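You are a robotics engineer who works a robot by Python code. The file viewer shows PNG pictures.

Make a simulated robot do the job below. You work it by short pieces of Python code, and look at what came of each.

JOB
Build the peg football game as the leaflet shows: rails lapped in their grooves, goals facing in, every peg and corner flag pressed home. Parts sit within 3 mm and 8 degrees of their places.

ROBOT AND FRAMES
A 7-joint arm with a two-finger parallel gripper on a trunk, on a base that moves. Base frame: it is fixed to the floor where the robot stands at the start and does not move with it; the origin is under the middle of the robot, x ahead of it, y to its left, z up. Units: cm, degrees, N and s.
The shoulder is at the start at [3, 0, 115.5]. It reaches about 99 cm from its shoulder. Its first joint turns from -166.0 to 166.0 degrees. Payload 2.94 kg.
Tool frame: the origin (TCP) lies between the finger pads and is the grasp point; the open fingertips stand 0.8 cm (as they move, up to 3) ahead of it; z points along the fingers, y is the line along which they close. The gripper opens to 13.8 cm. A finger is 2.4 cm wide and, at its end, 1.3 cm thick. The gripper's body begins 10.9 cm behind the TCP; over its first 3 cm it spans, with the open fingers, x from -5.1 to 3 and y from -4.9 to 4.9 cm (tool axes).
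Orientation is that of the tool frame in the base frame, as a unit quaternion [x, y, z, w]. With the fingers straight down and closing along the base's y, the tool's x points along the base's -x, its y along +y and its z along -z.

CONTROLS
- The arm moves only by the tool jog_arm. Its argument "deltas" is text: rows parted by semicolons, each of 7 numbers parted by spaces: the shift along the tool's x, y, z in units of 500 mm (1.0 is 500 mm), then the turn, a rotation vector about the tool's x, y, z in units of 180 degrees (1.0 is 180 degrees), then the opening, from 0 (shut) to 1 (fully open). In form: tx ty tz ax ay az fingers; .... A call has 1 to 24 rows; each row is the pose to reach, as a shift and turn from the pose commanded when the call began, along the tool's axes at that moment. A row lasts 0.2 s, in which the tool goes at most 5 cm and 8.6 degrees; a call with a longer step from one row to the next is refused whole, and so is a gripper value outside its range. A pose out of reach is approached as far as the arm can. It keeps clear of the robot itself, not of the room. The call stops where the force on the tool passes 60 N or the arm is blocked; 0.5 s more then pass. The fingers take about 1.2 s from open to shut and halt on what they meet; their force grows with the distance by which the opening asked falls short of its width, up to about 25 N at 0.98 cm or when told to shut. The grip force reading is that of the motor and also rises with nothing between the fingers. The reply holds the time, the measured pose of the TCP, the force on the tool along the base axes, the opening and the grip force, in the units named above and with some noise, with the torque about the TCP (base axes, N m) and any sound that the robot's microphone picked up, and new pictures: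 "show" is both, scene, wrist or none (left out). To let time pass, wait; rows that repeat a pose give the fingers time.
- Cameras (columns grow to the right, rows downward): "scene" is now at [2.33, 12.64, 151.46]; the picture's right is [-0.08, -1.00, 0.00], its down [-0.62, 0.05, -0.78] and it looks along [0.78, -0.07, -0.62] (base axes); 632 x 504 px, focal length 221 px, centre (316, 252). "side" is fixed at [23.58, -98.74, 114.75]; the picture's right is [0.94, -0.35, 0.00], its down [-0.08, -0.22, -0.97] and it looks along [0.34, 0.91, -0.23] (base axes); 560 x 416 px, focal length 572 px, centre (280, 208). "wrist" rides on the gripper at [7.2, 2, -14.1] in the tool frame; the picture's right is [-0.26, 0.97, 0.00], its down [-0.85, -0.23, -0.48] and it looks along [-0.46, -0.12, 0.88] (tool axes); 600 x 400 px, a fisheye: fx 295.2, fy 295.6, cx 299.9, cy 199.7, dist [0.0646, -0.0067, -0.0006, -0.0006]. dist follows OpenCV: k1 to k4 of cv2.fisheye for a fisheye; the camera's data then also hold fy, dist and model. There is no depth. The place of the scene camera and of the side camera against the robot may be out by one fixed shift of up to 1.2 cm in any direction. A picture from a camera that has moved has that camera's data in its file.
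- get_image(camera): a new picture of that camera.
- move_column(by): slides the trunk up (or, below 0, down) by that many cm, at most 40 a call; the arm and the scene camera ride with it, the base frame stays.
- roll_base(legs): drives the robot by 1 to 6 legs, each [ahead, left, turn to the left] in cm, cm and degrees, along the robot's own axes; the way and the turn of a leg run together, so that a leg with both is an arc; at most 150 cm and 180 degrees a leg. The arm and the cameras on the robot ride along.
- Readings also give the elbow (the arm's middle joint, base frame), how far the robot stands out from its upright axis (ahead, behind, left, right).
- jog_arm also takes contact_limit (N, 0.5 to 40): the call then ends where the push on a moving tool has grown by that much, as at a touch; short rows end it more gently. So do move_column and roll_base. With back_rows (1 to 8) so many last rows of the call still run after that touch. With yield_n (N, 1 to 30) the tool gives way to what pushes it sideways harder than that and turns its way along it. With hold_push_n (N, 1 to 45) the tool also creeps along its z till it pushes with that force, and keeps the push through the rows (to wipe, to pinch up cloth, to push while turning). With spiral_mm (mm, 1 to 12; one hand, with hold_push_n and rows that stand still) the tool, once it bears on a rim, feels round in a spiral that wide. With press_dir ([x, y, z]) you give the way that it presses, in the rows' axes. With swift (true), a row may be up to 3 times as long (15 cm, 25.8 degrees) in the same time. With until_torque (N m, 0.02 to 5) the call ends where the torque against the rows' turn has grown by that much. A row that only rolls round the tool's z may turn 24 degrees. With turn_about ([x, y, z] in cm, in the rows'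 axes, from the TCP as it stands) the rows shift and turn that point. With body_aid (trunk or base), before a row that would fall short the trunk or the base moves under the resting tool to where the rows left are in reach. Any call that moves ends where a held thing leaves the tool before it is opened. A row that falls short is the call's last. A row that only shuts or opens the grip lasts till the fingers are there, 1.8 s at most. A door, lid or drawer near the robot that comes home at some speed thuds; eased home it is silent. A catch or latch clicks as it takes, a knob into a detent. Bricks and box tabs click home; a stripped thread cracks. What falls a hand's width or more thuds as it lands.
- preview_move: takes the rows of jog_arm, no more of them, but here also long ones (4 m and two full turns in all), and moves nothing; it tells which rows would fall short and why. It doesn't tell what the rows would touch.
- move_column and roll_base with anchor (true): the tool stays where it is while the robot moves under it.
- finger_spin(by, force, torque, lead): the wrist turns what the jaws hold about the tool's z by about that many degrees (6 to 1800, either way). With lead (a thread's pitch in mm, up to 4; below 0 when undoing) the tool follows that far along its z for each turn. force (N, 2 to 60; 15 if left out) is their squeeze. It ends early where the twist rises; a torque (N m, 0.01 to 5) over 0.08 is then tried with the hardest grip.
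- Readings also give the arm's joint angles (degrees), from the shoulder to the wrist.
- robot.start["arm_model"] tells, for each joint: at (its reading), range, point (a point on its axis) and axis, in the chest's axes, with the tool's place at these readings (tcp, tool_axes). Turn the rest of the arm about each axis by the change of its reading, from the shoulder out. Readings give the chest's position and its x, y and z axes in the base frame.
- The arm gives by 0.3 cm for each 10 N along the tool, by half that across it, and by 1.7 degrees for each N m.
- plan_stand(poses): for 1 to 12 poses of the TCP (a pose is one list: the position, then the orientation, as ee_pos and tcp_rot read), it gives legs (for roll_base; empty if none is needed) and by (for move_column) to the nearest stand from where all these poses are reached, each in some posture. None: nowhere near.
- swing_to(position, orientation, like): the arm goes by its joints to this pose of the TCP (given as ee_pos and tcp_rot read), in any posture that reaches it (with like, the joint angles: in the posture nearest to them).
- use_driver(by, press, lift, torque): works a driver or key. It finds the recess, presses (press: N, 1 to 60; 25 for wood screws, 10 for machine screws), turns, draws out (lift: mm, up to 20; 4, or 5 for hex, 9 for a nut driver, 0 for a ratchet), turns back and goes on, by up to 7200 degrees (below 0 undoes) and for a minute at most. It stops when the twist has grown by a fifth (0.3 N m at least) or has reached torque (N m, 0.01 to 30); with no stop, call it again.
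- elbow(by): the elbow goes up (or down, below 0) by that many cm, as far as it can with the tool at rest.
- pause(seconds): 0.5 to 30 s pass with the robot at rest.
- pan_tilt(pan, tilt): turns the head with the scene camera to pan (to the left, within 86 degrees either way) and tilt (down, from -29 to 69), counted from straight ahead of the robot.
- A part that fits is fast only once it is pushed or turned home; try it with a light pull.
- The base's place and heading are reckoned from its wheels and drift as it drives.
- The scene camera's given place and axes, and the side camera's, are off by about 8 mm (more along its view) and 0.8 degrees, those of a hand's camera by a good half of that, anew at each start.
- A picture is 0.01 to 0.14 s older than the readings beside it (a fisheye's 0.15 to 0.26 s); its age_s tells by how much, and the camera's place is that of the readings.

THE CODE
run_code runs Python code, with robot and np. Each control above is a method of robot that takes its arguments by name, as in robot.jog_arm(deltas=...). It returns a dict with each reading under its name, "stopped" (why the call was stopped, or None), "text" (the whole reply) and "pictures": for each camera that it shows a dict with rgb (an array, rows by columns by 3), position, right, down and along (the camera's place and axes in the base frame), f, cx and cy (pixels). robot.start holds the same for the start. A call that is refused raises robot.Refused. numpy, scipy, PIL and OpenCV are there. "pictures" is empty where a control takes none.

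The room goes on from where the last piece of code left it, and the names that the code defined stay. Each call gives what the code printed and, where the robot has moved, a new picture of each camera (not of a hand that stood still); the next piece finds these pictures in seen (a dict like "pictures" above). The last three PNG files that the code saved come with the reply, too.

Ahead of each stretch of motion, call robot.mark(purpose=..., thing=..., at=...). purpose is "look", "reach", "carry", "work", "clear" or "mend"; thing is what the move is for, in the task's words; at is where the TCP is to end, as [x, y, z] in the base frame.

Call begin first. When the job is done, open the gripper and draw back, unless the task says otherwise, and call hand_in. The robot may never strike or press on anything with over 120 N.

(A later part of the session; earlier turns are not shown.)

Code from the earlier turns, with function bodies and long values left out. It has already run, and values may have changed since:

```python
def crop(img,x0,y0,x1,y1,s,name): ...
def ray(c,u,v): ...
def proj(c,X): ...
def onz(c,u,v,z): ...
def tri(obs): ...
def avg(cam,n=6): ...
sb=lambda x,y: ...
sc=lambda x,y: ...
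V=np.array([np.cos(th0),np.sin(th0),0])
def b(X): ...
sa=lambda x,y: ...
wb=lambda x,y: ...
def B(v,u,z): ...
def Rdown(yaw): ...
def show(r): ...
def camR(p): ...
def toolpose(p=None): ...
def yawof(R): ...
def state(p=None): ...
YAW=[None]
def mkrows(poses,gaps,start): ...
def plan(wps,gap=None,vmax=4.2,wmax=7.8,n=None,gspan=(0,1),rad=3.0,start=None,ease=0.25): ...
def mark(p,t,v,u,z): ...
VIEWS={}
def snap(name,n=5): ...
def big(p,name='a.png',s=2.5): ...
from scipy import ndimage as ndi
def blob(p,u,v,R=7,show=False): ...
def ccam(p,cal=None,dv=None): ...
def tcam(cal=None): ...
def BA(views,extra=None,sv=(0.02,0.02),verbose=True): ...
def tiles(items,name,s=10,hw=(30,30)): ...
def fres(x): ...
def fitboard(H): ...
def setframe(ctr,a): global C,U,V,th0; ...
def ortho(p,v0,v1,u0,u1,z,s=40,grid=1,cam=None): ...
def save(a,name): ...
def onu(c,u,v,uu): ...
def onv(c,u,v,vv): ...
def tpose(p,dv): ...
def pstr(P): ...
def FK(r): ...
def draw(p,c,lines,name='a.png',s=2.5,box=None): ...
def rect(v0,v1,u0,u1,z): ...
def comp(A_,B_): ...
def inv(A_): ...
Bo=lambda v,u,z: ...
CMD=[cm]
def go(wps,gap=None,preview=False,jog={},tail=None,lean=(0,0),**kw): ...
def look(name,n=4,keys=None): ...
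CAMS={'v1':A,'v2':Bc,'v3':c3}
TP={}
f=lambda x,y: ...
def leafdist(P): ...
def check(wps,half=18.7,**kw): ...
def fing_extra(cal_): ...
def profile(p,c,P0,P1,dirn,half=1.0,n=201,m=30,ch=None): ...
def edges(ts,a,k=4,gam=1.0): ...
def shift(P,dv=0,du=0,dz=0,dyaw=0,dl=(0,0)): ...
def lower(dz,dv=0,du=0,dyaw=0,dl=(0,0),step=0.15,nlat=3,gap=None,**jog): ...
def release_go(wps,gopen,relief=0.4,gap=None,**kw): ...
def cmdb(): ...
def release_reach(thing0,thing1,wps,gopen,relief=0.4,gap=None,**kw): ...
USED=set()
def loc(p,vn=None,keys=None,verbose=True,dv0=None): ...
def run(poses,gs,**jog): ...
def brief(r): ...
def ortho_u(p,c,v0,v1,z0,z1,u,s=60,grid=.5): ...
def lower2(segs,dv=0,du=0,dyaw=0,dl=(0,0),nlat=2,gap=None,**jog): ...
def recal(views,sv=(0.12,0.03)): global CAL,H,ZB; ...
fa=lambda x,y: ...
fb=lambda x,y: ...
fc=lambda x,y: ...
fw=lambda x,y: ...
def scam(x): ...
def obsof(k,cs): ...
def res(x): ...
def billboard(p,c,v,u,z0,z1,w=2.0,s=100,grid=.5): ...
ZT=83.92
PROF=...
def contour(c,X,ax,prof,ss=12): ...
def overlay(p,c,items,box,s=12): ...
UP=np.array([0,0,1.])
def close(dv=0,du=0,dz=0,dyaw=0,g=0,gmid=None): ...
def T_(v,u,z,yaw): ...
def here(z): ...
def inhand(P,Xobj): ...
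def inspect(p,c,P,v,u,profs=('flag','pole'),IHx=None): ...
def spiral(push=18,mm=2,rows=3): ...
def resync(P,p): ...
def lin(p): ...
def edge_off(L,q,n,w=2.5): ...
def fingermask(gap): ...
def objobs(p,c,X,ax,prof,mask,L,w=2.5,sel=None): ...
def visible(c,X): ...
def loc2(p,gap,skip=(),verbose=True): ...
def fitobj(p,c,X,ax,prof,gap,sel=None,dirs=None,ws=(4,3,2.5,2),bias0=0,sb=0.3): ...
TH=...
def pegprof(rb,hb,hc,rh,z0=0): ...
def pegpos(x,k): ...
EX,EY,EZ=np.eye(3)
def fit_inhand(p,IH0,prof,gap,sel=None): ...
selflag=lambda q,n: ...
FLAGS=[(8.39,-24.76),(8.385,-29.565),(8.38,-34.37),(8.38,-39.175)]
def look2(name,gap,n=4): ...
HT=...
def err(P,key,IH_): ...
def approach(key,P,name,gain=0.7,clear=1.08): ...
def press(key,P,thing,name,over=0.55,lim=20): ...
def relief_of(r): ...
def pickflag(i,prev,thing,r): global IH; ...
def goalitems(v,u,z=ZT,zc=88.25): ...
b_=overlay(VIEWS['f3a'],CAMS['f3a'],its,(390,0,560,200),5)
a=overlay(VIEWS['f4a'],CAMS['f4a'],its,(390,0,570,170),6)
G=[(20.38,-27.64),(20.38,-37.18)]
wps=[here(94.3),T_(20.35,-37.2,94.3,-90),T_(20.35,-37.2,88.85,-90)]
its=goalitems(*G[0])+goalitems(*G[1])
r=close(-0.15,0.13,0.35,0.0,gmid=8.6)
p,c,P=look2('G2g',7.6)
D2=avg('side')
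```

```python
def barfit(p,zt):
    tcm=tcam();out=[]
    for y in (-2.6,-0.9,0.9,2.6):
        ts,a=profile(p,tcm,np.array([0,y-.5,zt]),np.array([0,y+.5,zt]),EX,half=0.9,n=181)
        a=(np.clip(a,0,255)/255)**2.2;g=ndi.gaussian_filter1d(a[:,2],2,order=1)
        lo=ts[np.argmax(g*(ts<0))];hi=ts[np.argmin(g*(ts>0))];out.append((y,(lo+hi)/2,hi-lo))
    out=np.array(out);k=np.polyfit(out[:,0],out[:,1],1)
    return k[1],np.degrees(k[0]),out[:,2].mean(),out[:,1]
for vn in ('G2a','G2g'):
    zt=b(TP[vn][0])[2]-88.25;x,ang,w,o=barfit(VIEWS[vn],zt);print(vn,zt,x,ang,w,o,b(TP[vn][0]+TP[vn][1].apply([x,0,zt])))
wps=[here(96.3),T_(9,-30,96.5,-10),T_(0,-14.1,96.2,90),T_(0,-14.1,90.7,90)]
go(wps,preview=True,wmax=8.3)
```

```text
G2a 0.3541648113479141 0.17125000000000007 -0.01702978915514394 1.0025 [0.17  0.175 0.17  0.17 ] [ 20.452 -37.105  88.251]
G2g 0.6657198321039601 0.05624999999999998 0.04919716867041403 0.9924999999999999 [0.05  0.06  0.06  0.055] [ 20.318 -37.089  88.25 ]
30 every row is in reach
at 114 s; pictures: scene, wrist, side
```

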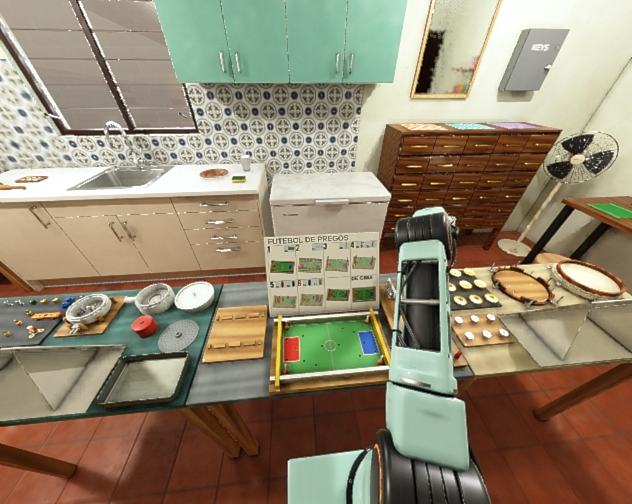

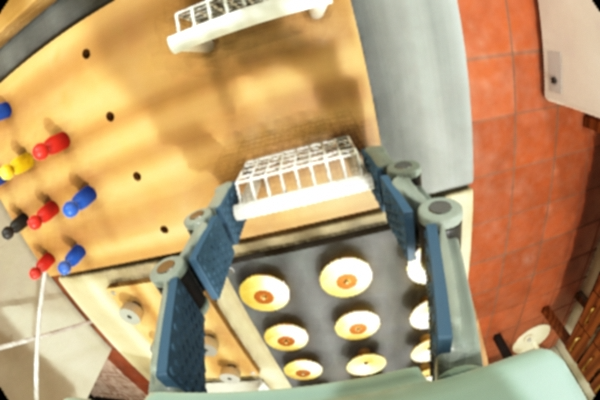

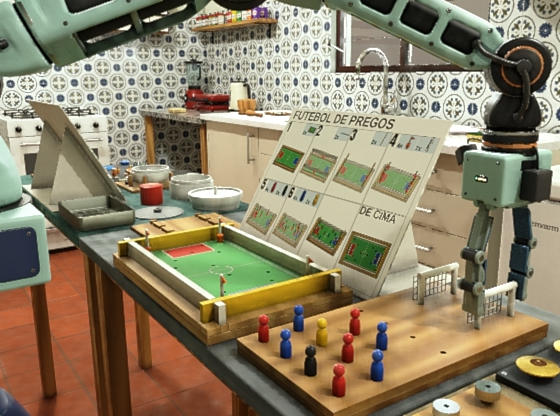

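```python
IH=np.array([0.04,0.025,5.0]);HT['gR']=(0,-14.115);HT['gL']=(0,14.11)
h=here(91.2)
wps=[h,(h[0]-1.5,h[1]+0.3,95,-72),T_(7,-28,95.3,15),T_(0,-14.1,95,90)]
poses,gs,st,_=plan(wps,start=CMD[0],vmax=2.2,wmax=8.45,ease=0.04,rad=1.0,n=24)
print([np.round([*b(X),yawof(R)],1).tolist() for X,R in poses])
print(max(np.degrees((a[1].inv()*b_[1]).magnitude()) for a,b_ in zip([st]+poses,poses)))
```

```text
[[20.2, -37.1, 90.5, -89.9], [19.7, -37.0, 92.5, -83.9], [19.0, -36.8, 94.2, -75.9], [18.1, -36.3, 95.0, -67.8], [17.1, -35.5, 95.0, -59.8], [16.0, -34.7, 95.1, -51.8], [14.9, -33.9, 95.1, -43.7], [13.8, -33.1, 95.1, -35.7], [12.7, -32.3, 95.2, -27.7], [11.7, -31.5, 95.2, -19.6], [10.6, -30.7, 95.2, -11.6], [9.5, -29.9, 95.2, -3.6], [8.4, -29.1, 95.3, 4.5], [7.4, -28.2, 95.3, 12.5], [6.5, -27.0, 95.3, 20.6], [5.7, -25.5, 95.2, 28.6], [5.0, -24.0, 95.2, 36.6], [4.2, -22.5, 95.2, 44.7], [3.5, -21.0, 95.1, 52.7], [2.7, -19.5, 95.1, 60.7], [2.0, -18.0, 95.1, 68.8], [1.2, -16.5, 95.1, 76.8], [0.5, -15.1, 95.0, 84.9], [-0.0, -14.1, 95.0, 90.0]]
8.03699929370419
at 114 s; pictures: none, as the robot has not moved
```

```python
h=here(92.2)
wps=[h,(h[0]-1.5,h[1]+0.3,95,-72),T_(7,-28,95.3,15),T_(0,-14.1,94.8,90)]
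poses,gs,st,_=plan(wps,start=CMD[0],vmax=1.9,wmax=8.45,ease=0.04,rad=0.8,n=24)
print([np.round([*b(X),yawof(R)],1).tolist() for X,R in poses[:4]])
mx=max(np.degrees((a[1].inv()*b_[1]).magnitude()) for a,b_ in zip([st]+poses,poses));print(mx)
assert mx<8.55
mark('carry','first goal',0,-14.1,90.7)
r=run(poses,gs);YAW[0]=90
r=go([T_(0,-14.1,90.75,90)],vmax=1.5)
p,c,P=look('G2h');print('err',err(P,'gR',IH),barfit(p,0.666))
def goal_inhand(P,IH_):
    R=P[1];X=P[0]+R.apply(IH_);ax=-R.apply(EZ);y=R.apply(EY)
    return [(X+3.41*y,ax,'post'),(X-3.41*y,ax,'post'),(X+4.33*ax,y,'bar')]
save(overlay(p,c,goal_inhand(P,IH),(180,110,440,260),6),'a.png')
D2=avg('side');crop(D2['rgb'],190,200,360,330,8,'b.png')
```

```text
[[20.2, -37.1, 90.4, -90.0], [20.1, -37.0, 92.2, -88.7], [19.4, -36.9, 93.7, -80.6], [18.7, -36.7, 94.8, -72.4]]
8.26681438467171
t 119.2 ee [ -0.17 -14.    94.73] F [0.9, 0.4, -0.1] M [0.02, -0.02, 0.03] gap 7.66 grip 24.4 q [25.5, 18.1, 10.2, 127.3, -4.8, 35.2, -101.3]
t 120.3 ee [  0.15 -13.87  90.61] F [0.3, 0.5, -0.4] M [0.02, -0.02, -0.02] gap 7.66 grip 25.4 q [24.0, 23.9, 9.0, 128.0, -6.9, 28.6, -99.2]
loc 10 / 11 rms 0.12 dv [-0.112  0.072  0.27 ] rot [ 0.008  0.006 -0.012]
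cmd  vuz [ -0.   -14.1   90.75] yaw 90.00 lean [0. 0.]
true vuz [ -0.04 -13.96  90.77] yaw 89.77 lean [-0.01  0.51]
cam  vuz [  0.07 -14.04  90.5 ] yaw 89.78 lean [-0.01  0.5 ]
FK   vuz [  0.03 -14.07  90.69] yaw 89.99 lean [0.01 0.35]
err [ 0.067 -0.156  1.47 ] (np.float64(0.056249999999999974), np.float64(0.05108936746543008), np.float64(0.9975), array([0.055, 0.05 , 0.065, 0.055]))
at 120 s; pictures: scene, wrist, side, a.png, b.png
```

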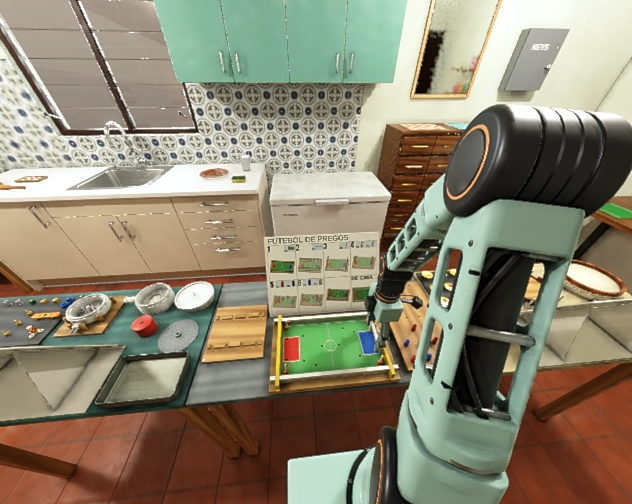

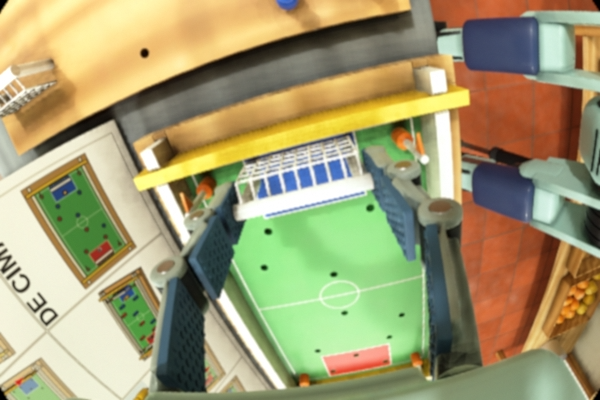

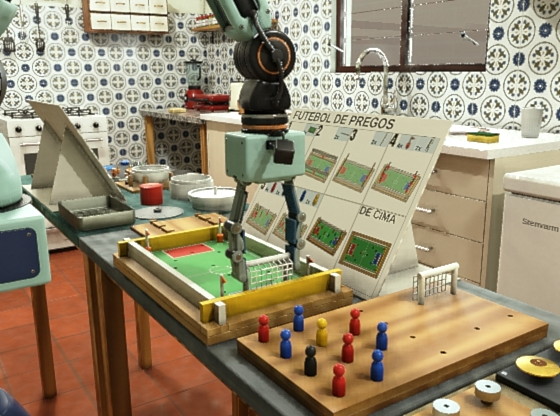

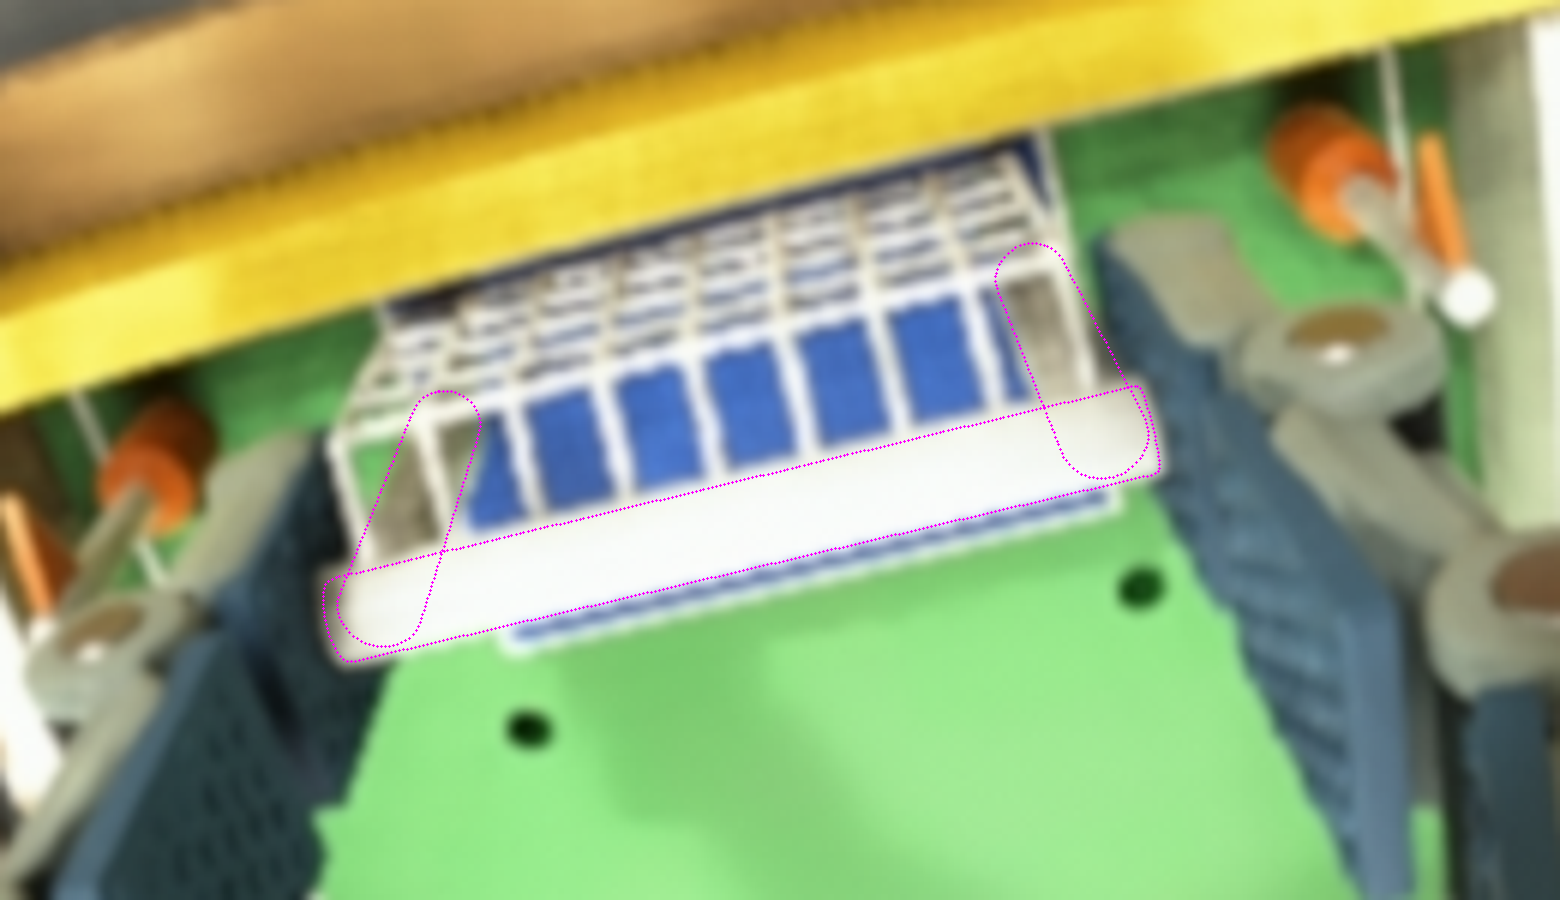

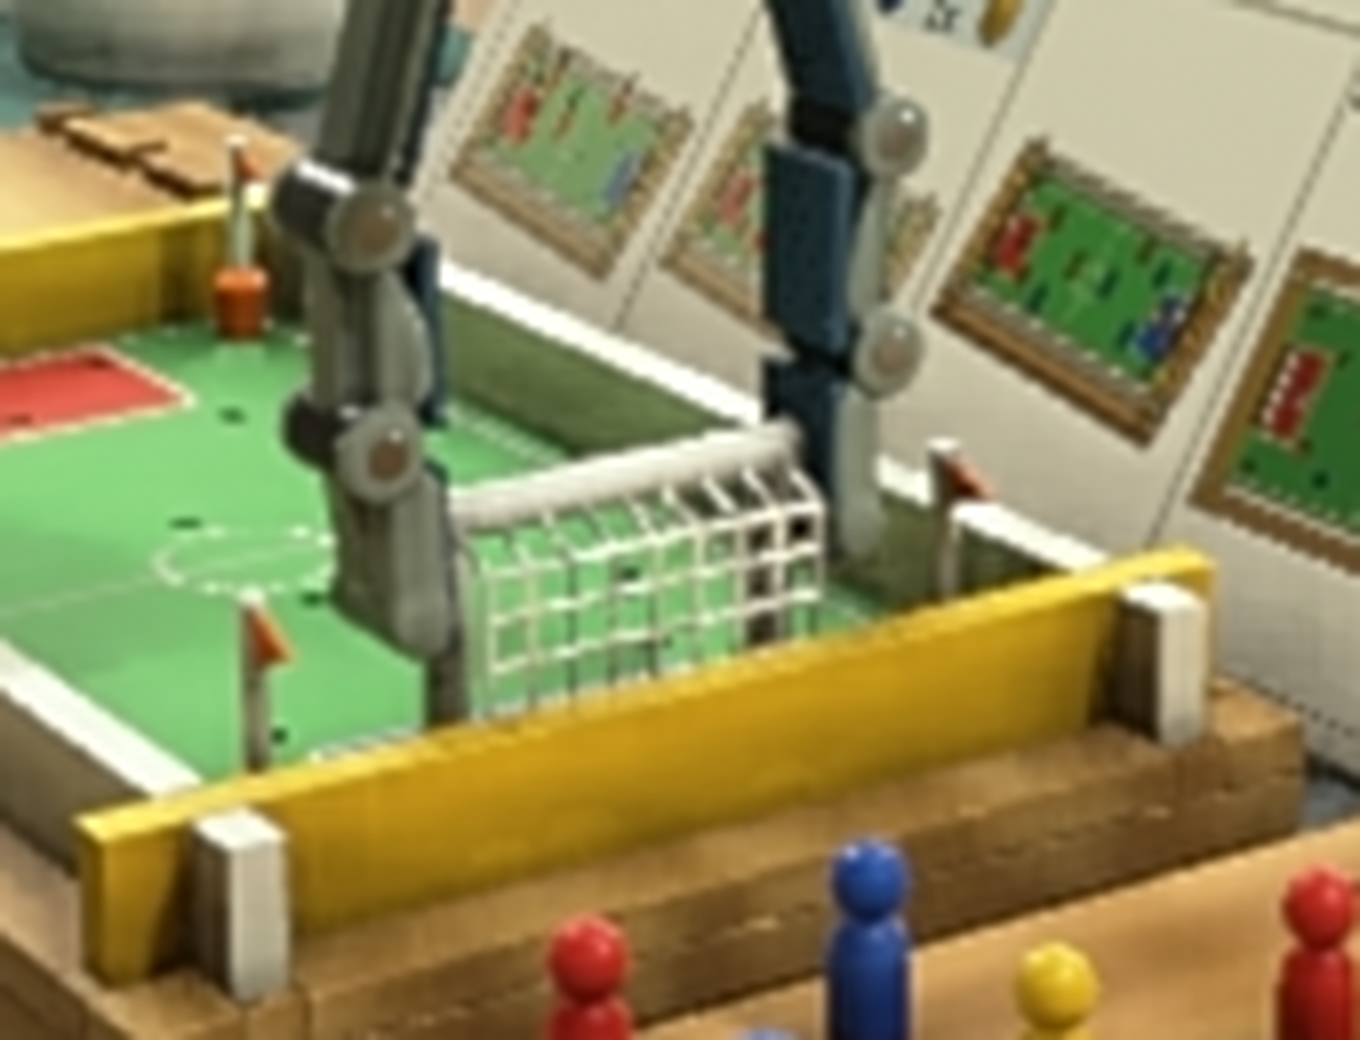

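```python
USED|={'gRN','gRF','kR'}
r=lower2([(-0.42,0.21)],dv=0.05,du=-0.09,dyaw=0.2,dl=(0,-0.6))
p,c,P=look('G2i');e=err(P,'gR',IH);print('err',e)
if np.hypot(*e[:2])<0.25:
    r,p,c,P=press('gR',P,'first goal','G2j',over=0.7,lim=26)
save(overlay(p,c,goal_inhand(P,IH),(180,110,440,260),5),'a.png')
D2=avg('side');crop(D2['rgb'],190,200,360,330,7,'b.png')
```

```text
t 121.1 ee [  0.13 -14.07  90.23] F [-0.5, -0.1, 0.0] M [0.0, -0.01, -0.03] gap 7.66 grip 24.3 q [22.5, 24.4, 8.0, 128.0, -8.4, 28.0, -97.8]
loc 9 / 9 rms 0.08 dv [-0.053 -0.051 -0.103] rot [ 0.002  0.004 -0.001]
cmd  vuz [  0.05 -14.19  90.33] yaw 90.20 lean [ 0.  -0.6]
true vuz [  0.1  -14.06  90.17] yaw 90.28 lean [-0.03 -0.46]
cam  vuz [  0.15 -14.01  90.27] yaw 90.28 lean [-0.02 -0.46]
FK   vuz [  0.08 -14.16  90.34] yaw 90.50 lean [-0.1  -0.63]
err [-0.069  0.025  0.866]
t 123.8 ee [  0.18 -14.14  89.24] F [-2.6, 2.8, 15.4] M [0.05, 0.12, 0.0] gap 7.66 grip 25.2 q [22.4, 25.9, 7.8, 127.9, -8.8, 26.6, -97.6]
loc 9 / 9 rms 0.08 dv [-0.228  0.043 -0.04 ] rot [-0.01  -0.001 -0.003]
cmd  vuz [ -0.02 -14.17  88.76] yaw 90.20 lean [ 0.  -0.6]
true vuz [  0.08 -14.09  89.23] yaw 90.34 lean [ 0.04 -0.44]
cam  vuz [  0.3  -14.13  89.27] yaw 90.34 lean [ 0.04 -0.43]
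FK   vuz [  0.22 -14.08  89.32] yaw 90.58 lean [ 0.01 -0.55]
err [-0.054  0.055 -0.076]
at 124 s; pictures: scene, wrist, side, a.png, b.png
```

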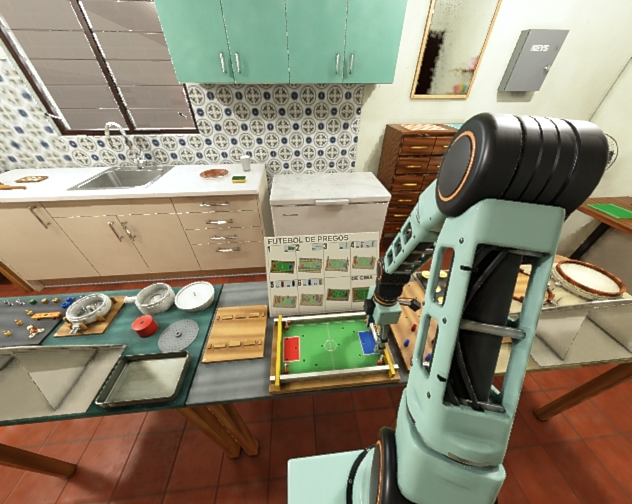

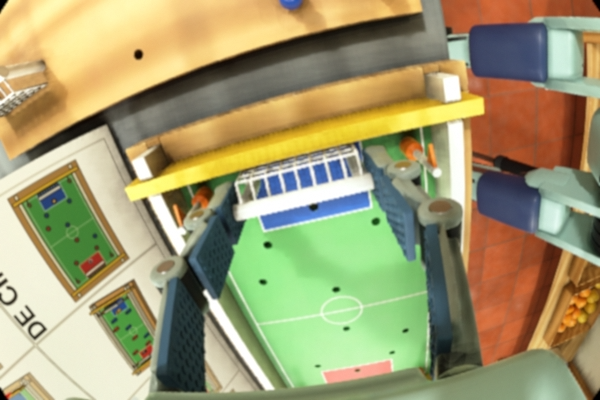

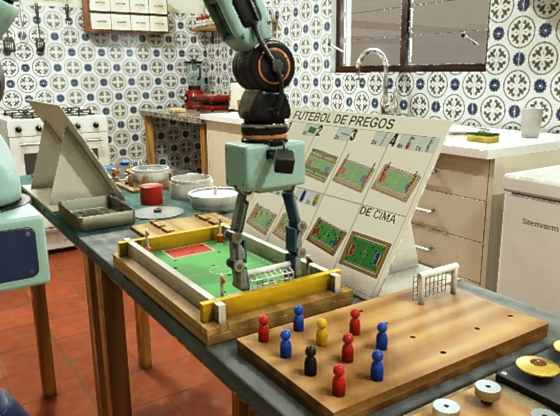

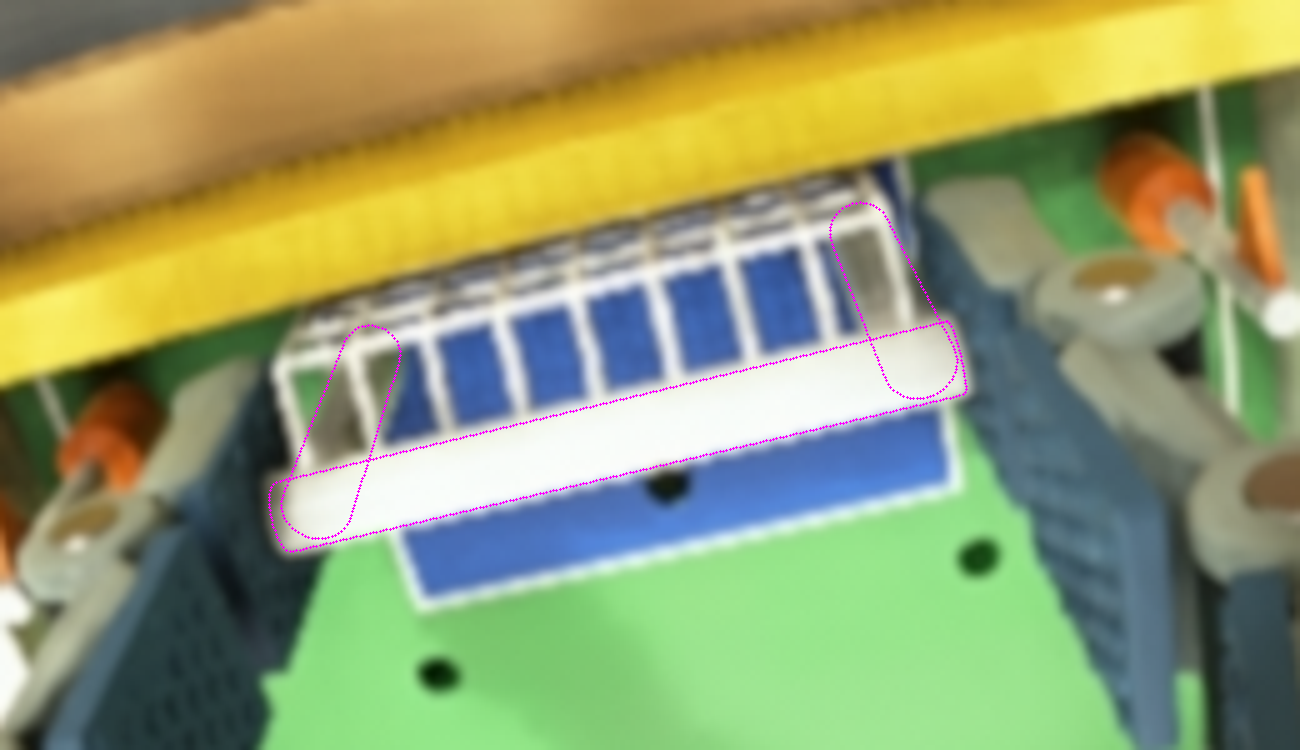

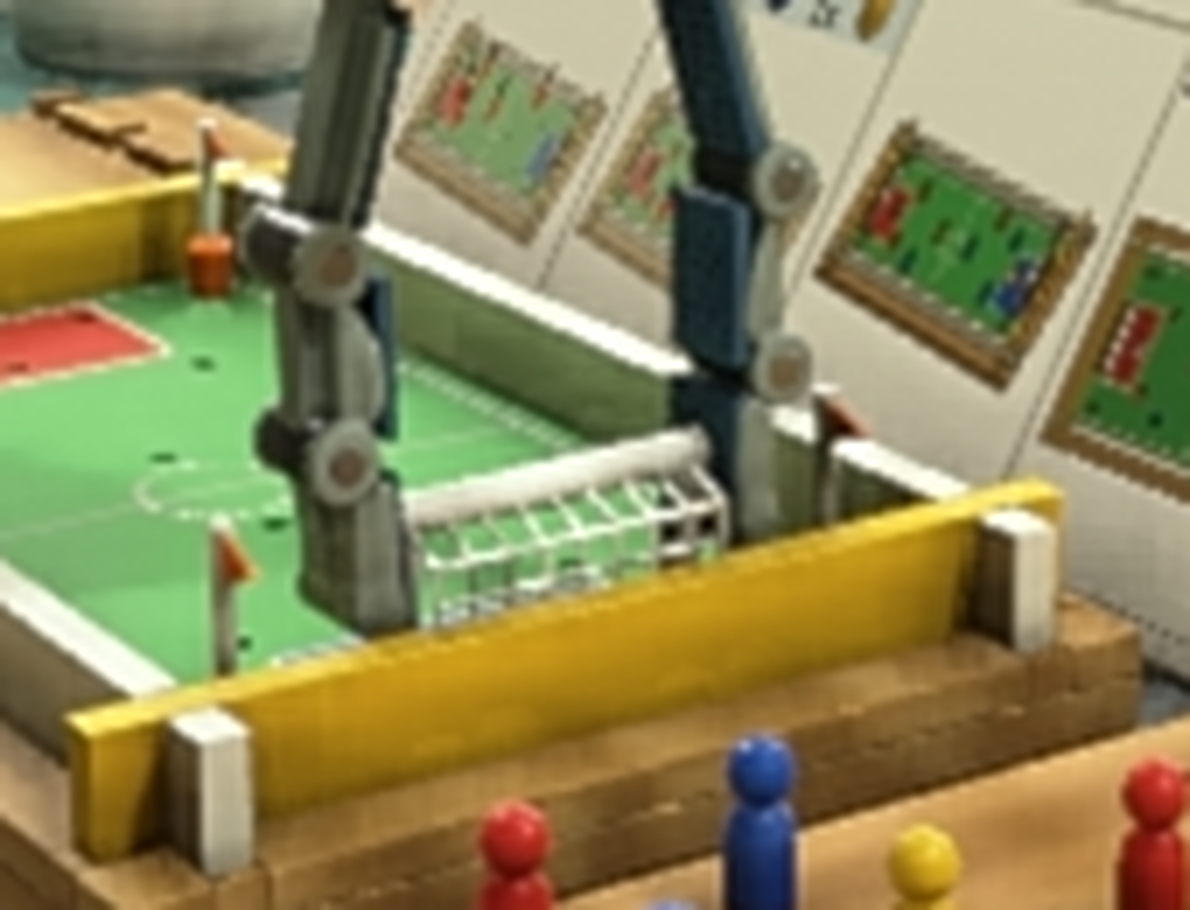

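```python
print('leaflet BR',b(onz(CAMS['f1a'],918/2.5,243/2.5,82.1)), b(onv(CAMS['f1a'],1499/2.5,300/2.5,25)))
G=[(20.33,-27.58),(20.33,-37.1)]
wps=[here(94.3),T_(9,-26.5,94.5,90),T_(20.3,-27.6,94.3,90),T_(20.3,-27.6,89.1,90)]
go(wps,preview=True)
r=release_reach('first goal','second goal',wps,8.6,relief=relief_of(r),gap=9.2,vmax=3.8,gspan=(.3,.6),rad=2.5)
p,c,P=look2('G1a',9.2)
its=goalitems(*G[0])
save(overlay(p,c,its,(180,110,440,260),6),'a.png');big(p,'b.png',2)
```

```text
leaflet BR [ 14.139 -21.362  82.1  ] [ 25.    -22.526  91.801]
11 every row is in reach
t 124.5 ee [  0.13 -14.22  89.23] F [-0.2, -0.2, 0.2] M [0.0, -0.04, -0.04] gap 8.55 grip 0.2 q [22.6, 26.0, 7.8, 128.1, -8.8, 26.3, -97.7]
t 127.4 ee [ 20.34 -27.54  89.09] F [-0.4, -0.9, 0.2] M [0.02, 0.0, -0.01] gap 9.16 grip 0.1 q [27.3, 52.8, 7.1, 74.4, -6.9, 53.1, -108.3]
loc2 pegs 5 holes 7 res [1.7, 0.2, 0.1, 0.1, 0.1, 0.3, 0.2] bias -0.21 dv [-0.081 -0.128  0.029]
cmd  vuz [ 20.3 -27.6  89.1] yaw 90.00 lean [0. 0.] 
true vuz [ 20.31 -27.6   89.12] yaw 89.81 lean [0.14 0.19] 
cam  vuz [ 20.39 -27.47  89.09] yaw 89.80 lean [0.14 0.19]
at 127 s; pictures: scene, wrist, side, a.png, b.png
```

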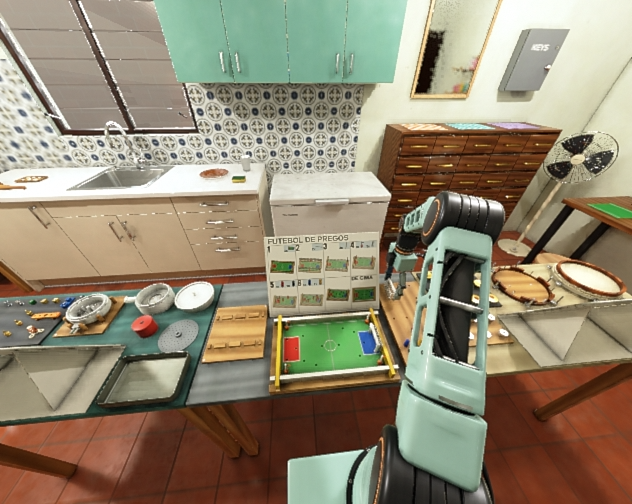

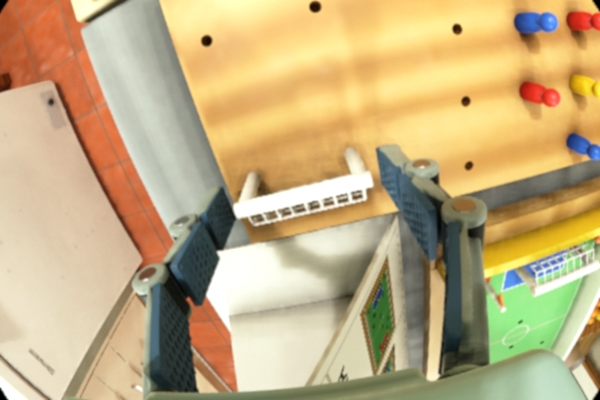

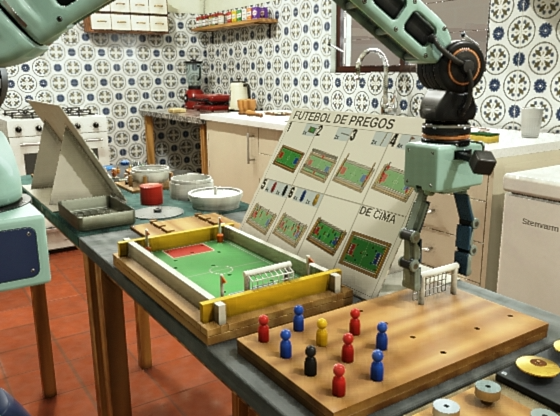

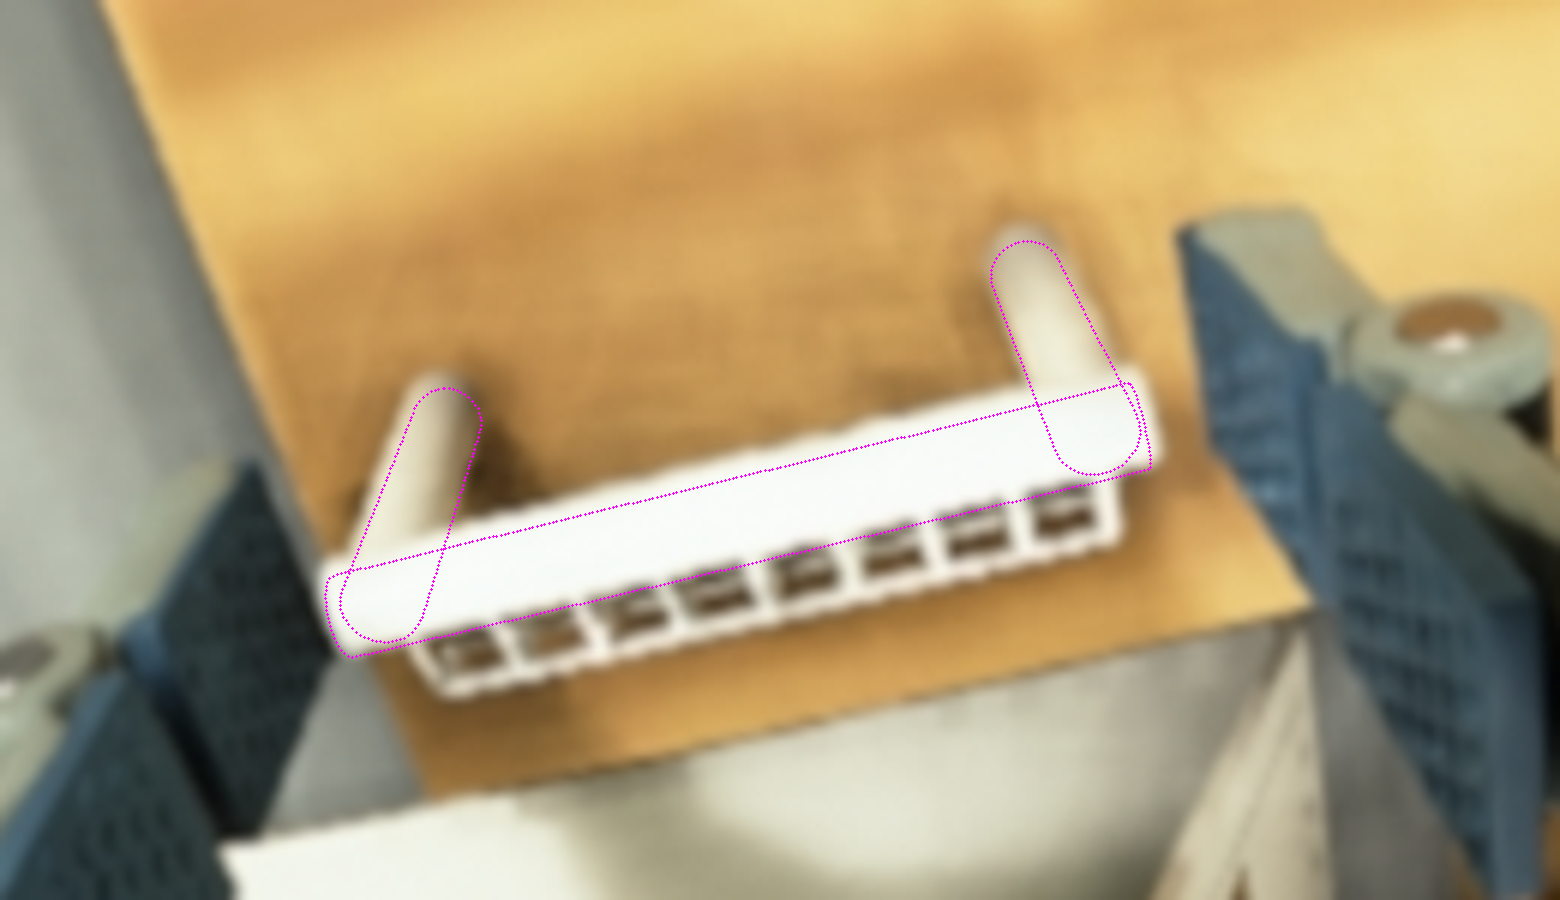

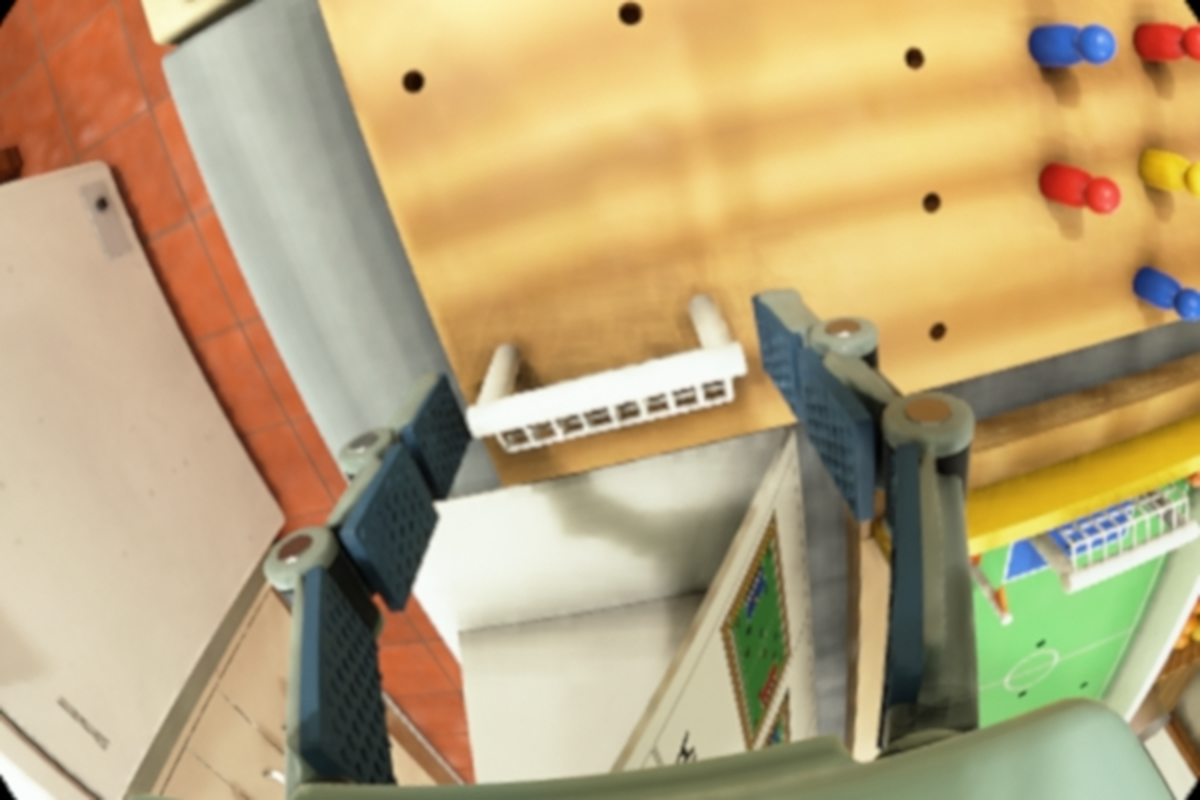

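```python
r=close(0.03,-0.06,-0.1,0.15,gmid=8.6)
p,c,P=look2('G1g',7.6)
zt=b(P[0])[2]-88.25;x,ang,w,o=barfit(p,zt);print(zt,x,ang,w,o)
dn=P[1].inv().apply([0,0,-1.]);IH=np.array([x+4.33*dn[0],0.025,zt+4.33]);print(IH,dn)
save(overlay(p,c,goal_inhand(P,IH),(180,110,440,260),5),'a.png')
assert 7.5<r['finger_gap']<7.8
mark('carry','second goal',0,14.1,90.7)
wps=[here(95.8),T_(8,-26.5,96.5,90),T_(0,-12,96.5,90),T_(0,14.1,96,90),T_(0,14.1,90.85,90)]
r=go(wps,vmax=4.0,rad=2.5)
USED|={'gLN','gLF'}
p,c,P=look('G1h');print('err',err(P,'gL',IH),barfit(p,zt))
save(overlay(p,c,goal_inhand(P,IH),(180,110,440,260),5),'b.png')
```

```text
t 128.4 ee [ 20.35 -27.46  89.11] F [0.7, 0.0, 0.4] M [0.0, 0.0, 0.0] gap 7.66 grip 24.8 q [27.3, 52.9, 7.1, 74.2, -7.0, 53.1, -108.7]
loc2 pegs 5 holes 5 res [1.7, 0.1, 0.2, 0.2, 0.3] bias -0.21 dv [-0.069 -0.034  0.085]
cmd  vuz [ 20.33 -27.66  89.  ] yaw 90.15 lean [0. 0.] 
true vuz [ 20.32 -27.62  88.94] yaw 90.27 lean [0.09 0.06] 
cam  vuz [ 20.39 -27.58  88.86] yaw 90.26 lean [0.08 0.05]
0.6940725860913943 0.10749999999999998 -0.06622695782555778 1.0050000000000001 [0.11  0.11  0.105 0.105]
[0.112 0.025 5.024] [0.001 0.002 1.   ]
t 132.8 ee [ 0.1  14.17 90.56] F [-0.6, 0.5, -0.9] M [0.01, -0.01, 0.0] gap 7.66 grip 24.1 q [-11.9, 27.7, 16.9, 122.3, -14.6, 31.6, -49.9]
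loc 4 / 4 rms 0.04 dv [-0.104 -0.03   0.019] rot [-0.001  0.    -0.004]
cmd  vuz [-0.   14.1  90.85] yaw 90.00 lean [0. 0.]
true vuz [ 0.05 14.14 90.65] yaw 89.71 lean [0.15 0.36]
cam  vuz [ 0.16 14.17 90.63] yaw 89.72 lean [0.16 0.36]
FK   vuz [ 0.1  14.12 90.64] yaw 89.81 lean [0.14 0.28]
err [-0.04   0.054  1.321] (np.float64(0.10874999999999999), np.float64(0.01513759036012738), np.float64(1.0375), array([0.1  , 0.12 , 0.11 , 0.105]))
at 133 s; pictures: scene, wrist, side, a.png, b.png
```

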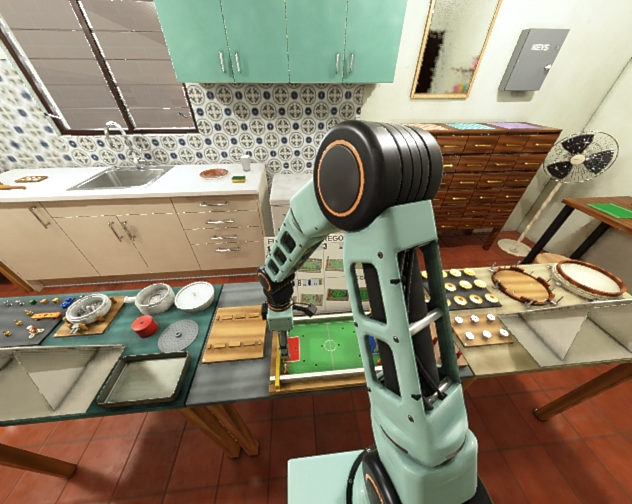

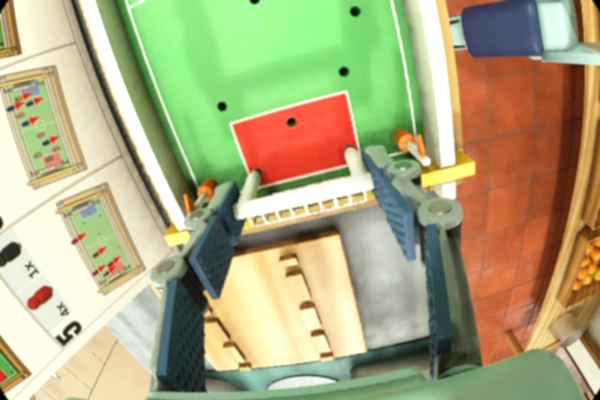

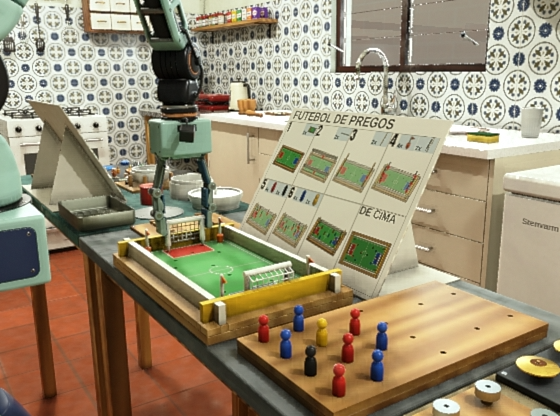

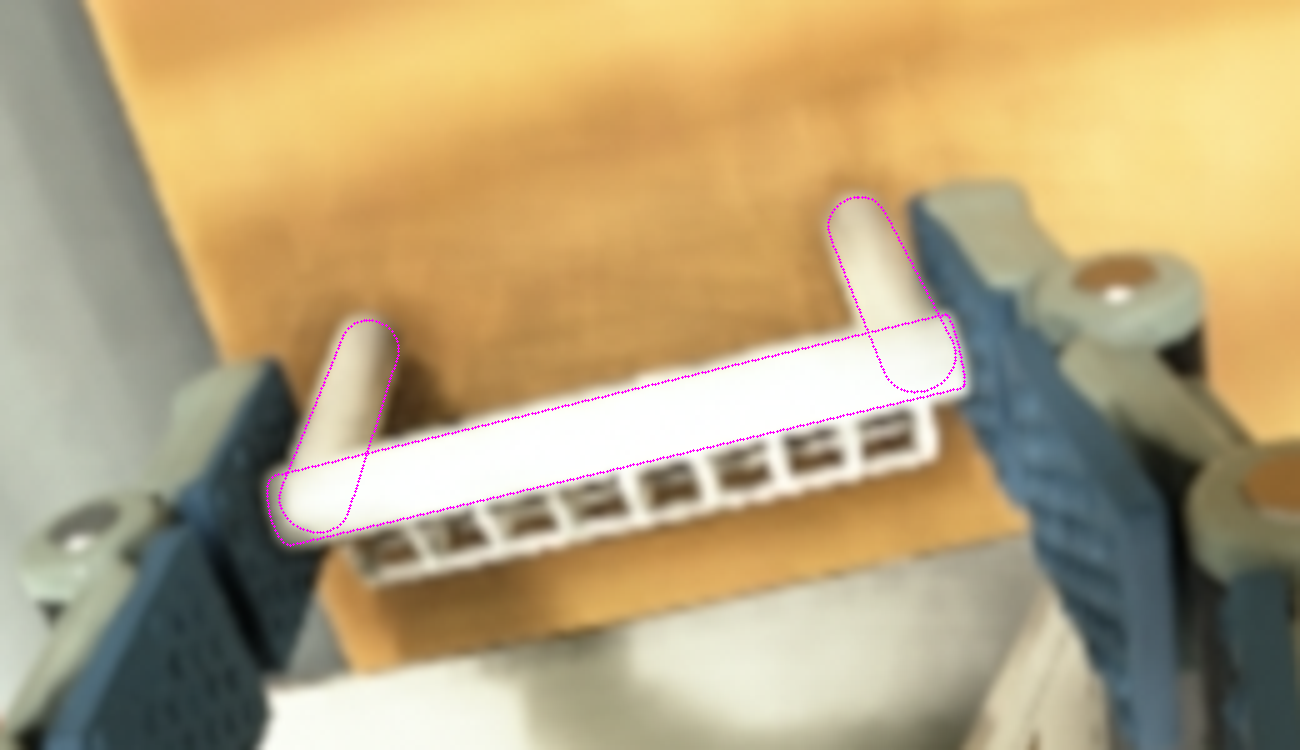

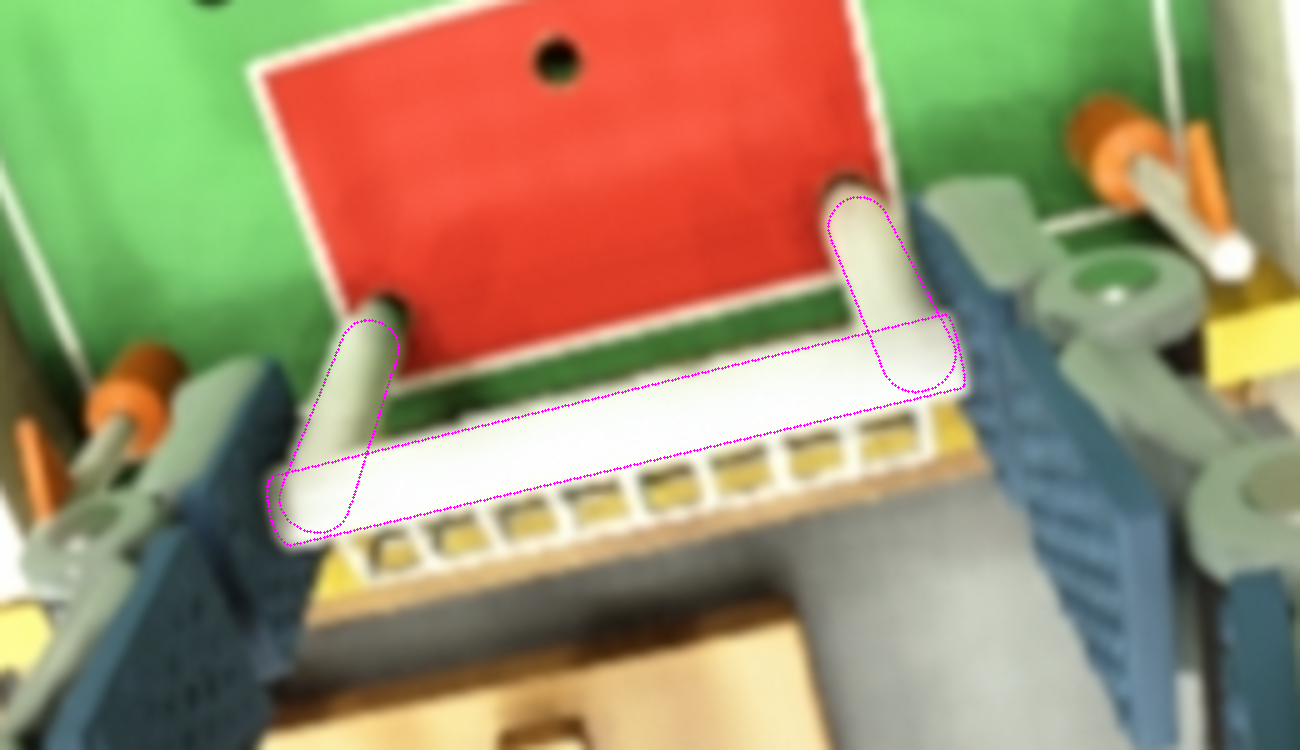

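```python
r=lower2([(-0.3,0.15)],dv=-0.03,du=0.03,dyaw=0.2)
p,c,P=look('G1i');e=err(P,'gL',IH);print('err',e)
if np.hypot(*e[:2])<0.25:
    r,p,c,P=press('gL',P,'second goal','G1j',over=0.7,lim=26)
save(overlay(p,c,goal_inhand(P,IH),(180,110,440,260),5),'a.png')
D2=avg('side');crop(D2['rgb'],130,190,240,280,10,'b.png')
```

```text
t 133.2 ee [ 0.04 14.2  90.41] F [0.1, 0.1, 0.2] M [-0.02, 0.0, -0.01] gap 7.66 grip 24.1 q [-11.9, 27.8, 16.9, 122.5, -14.9, 31.3, -50.1]
loc 2 / 4 rms 0.34 dv [-0.014  0.051  0.106] rot [-0.001  0.001 -0.022]
cmd  vuz [-0.03 14.13 90.55] yaw 90.20 lean [0. 0.]
true vuz [ 0.08 14.19 90.49] yaw 90.28 lean [0.24 0.36]
cam  vuz [ 0.09 14.14 90.38] yaw 90.31 lean [0.24 0.36]
FK   vuz [ 0.03 14.07 90.5 ] yaw 90.30 lean [0.2  0.24]
err [-0.076  0.002  1.161]
t 136.4 ee [-0.03 14.23 89.46] F [1.3, -0.7, 18.1] M [-0.06, 0.2, -0.04] gap 7.66 grip 24.7 q [-12.6, 29.4, 16.3, 122.4, -15.7, 29.8, -49.4]
loc 3 / 3 rms 0.07 dv [ 0.058 -0.109 -0.015] rot [-0.001 -0.001 -0.002]
cmd  vuz [-0.11 14.13 88.69] yaw 90.20 lean [0. 0.]
true vuz [ 0.02 14.19 89.37] yaw 90.25 lean [0.16 0.41]
cam  vuz [-0.03 14.3  89.39] yaw 90.25 lean [0.16 0.41]
FK   vuz [ 0.01 14.19 89.41] yaw 90.44 lean [0.26 0.36]
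err [-0.014 -0.002  0.044]
at 136 s; pictures: scene, wrist, side, a.png, b.png
```

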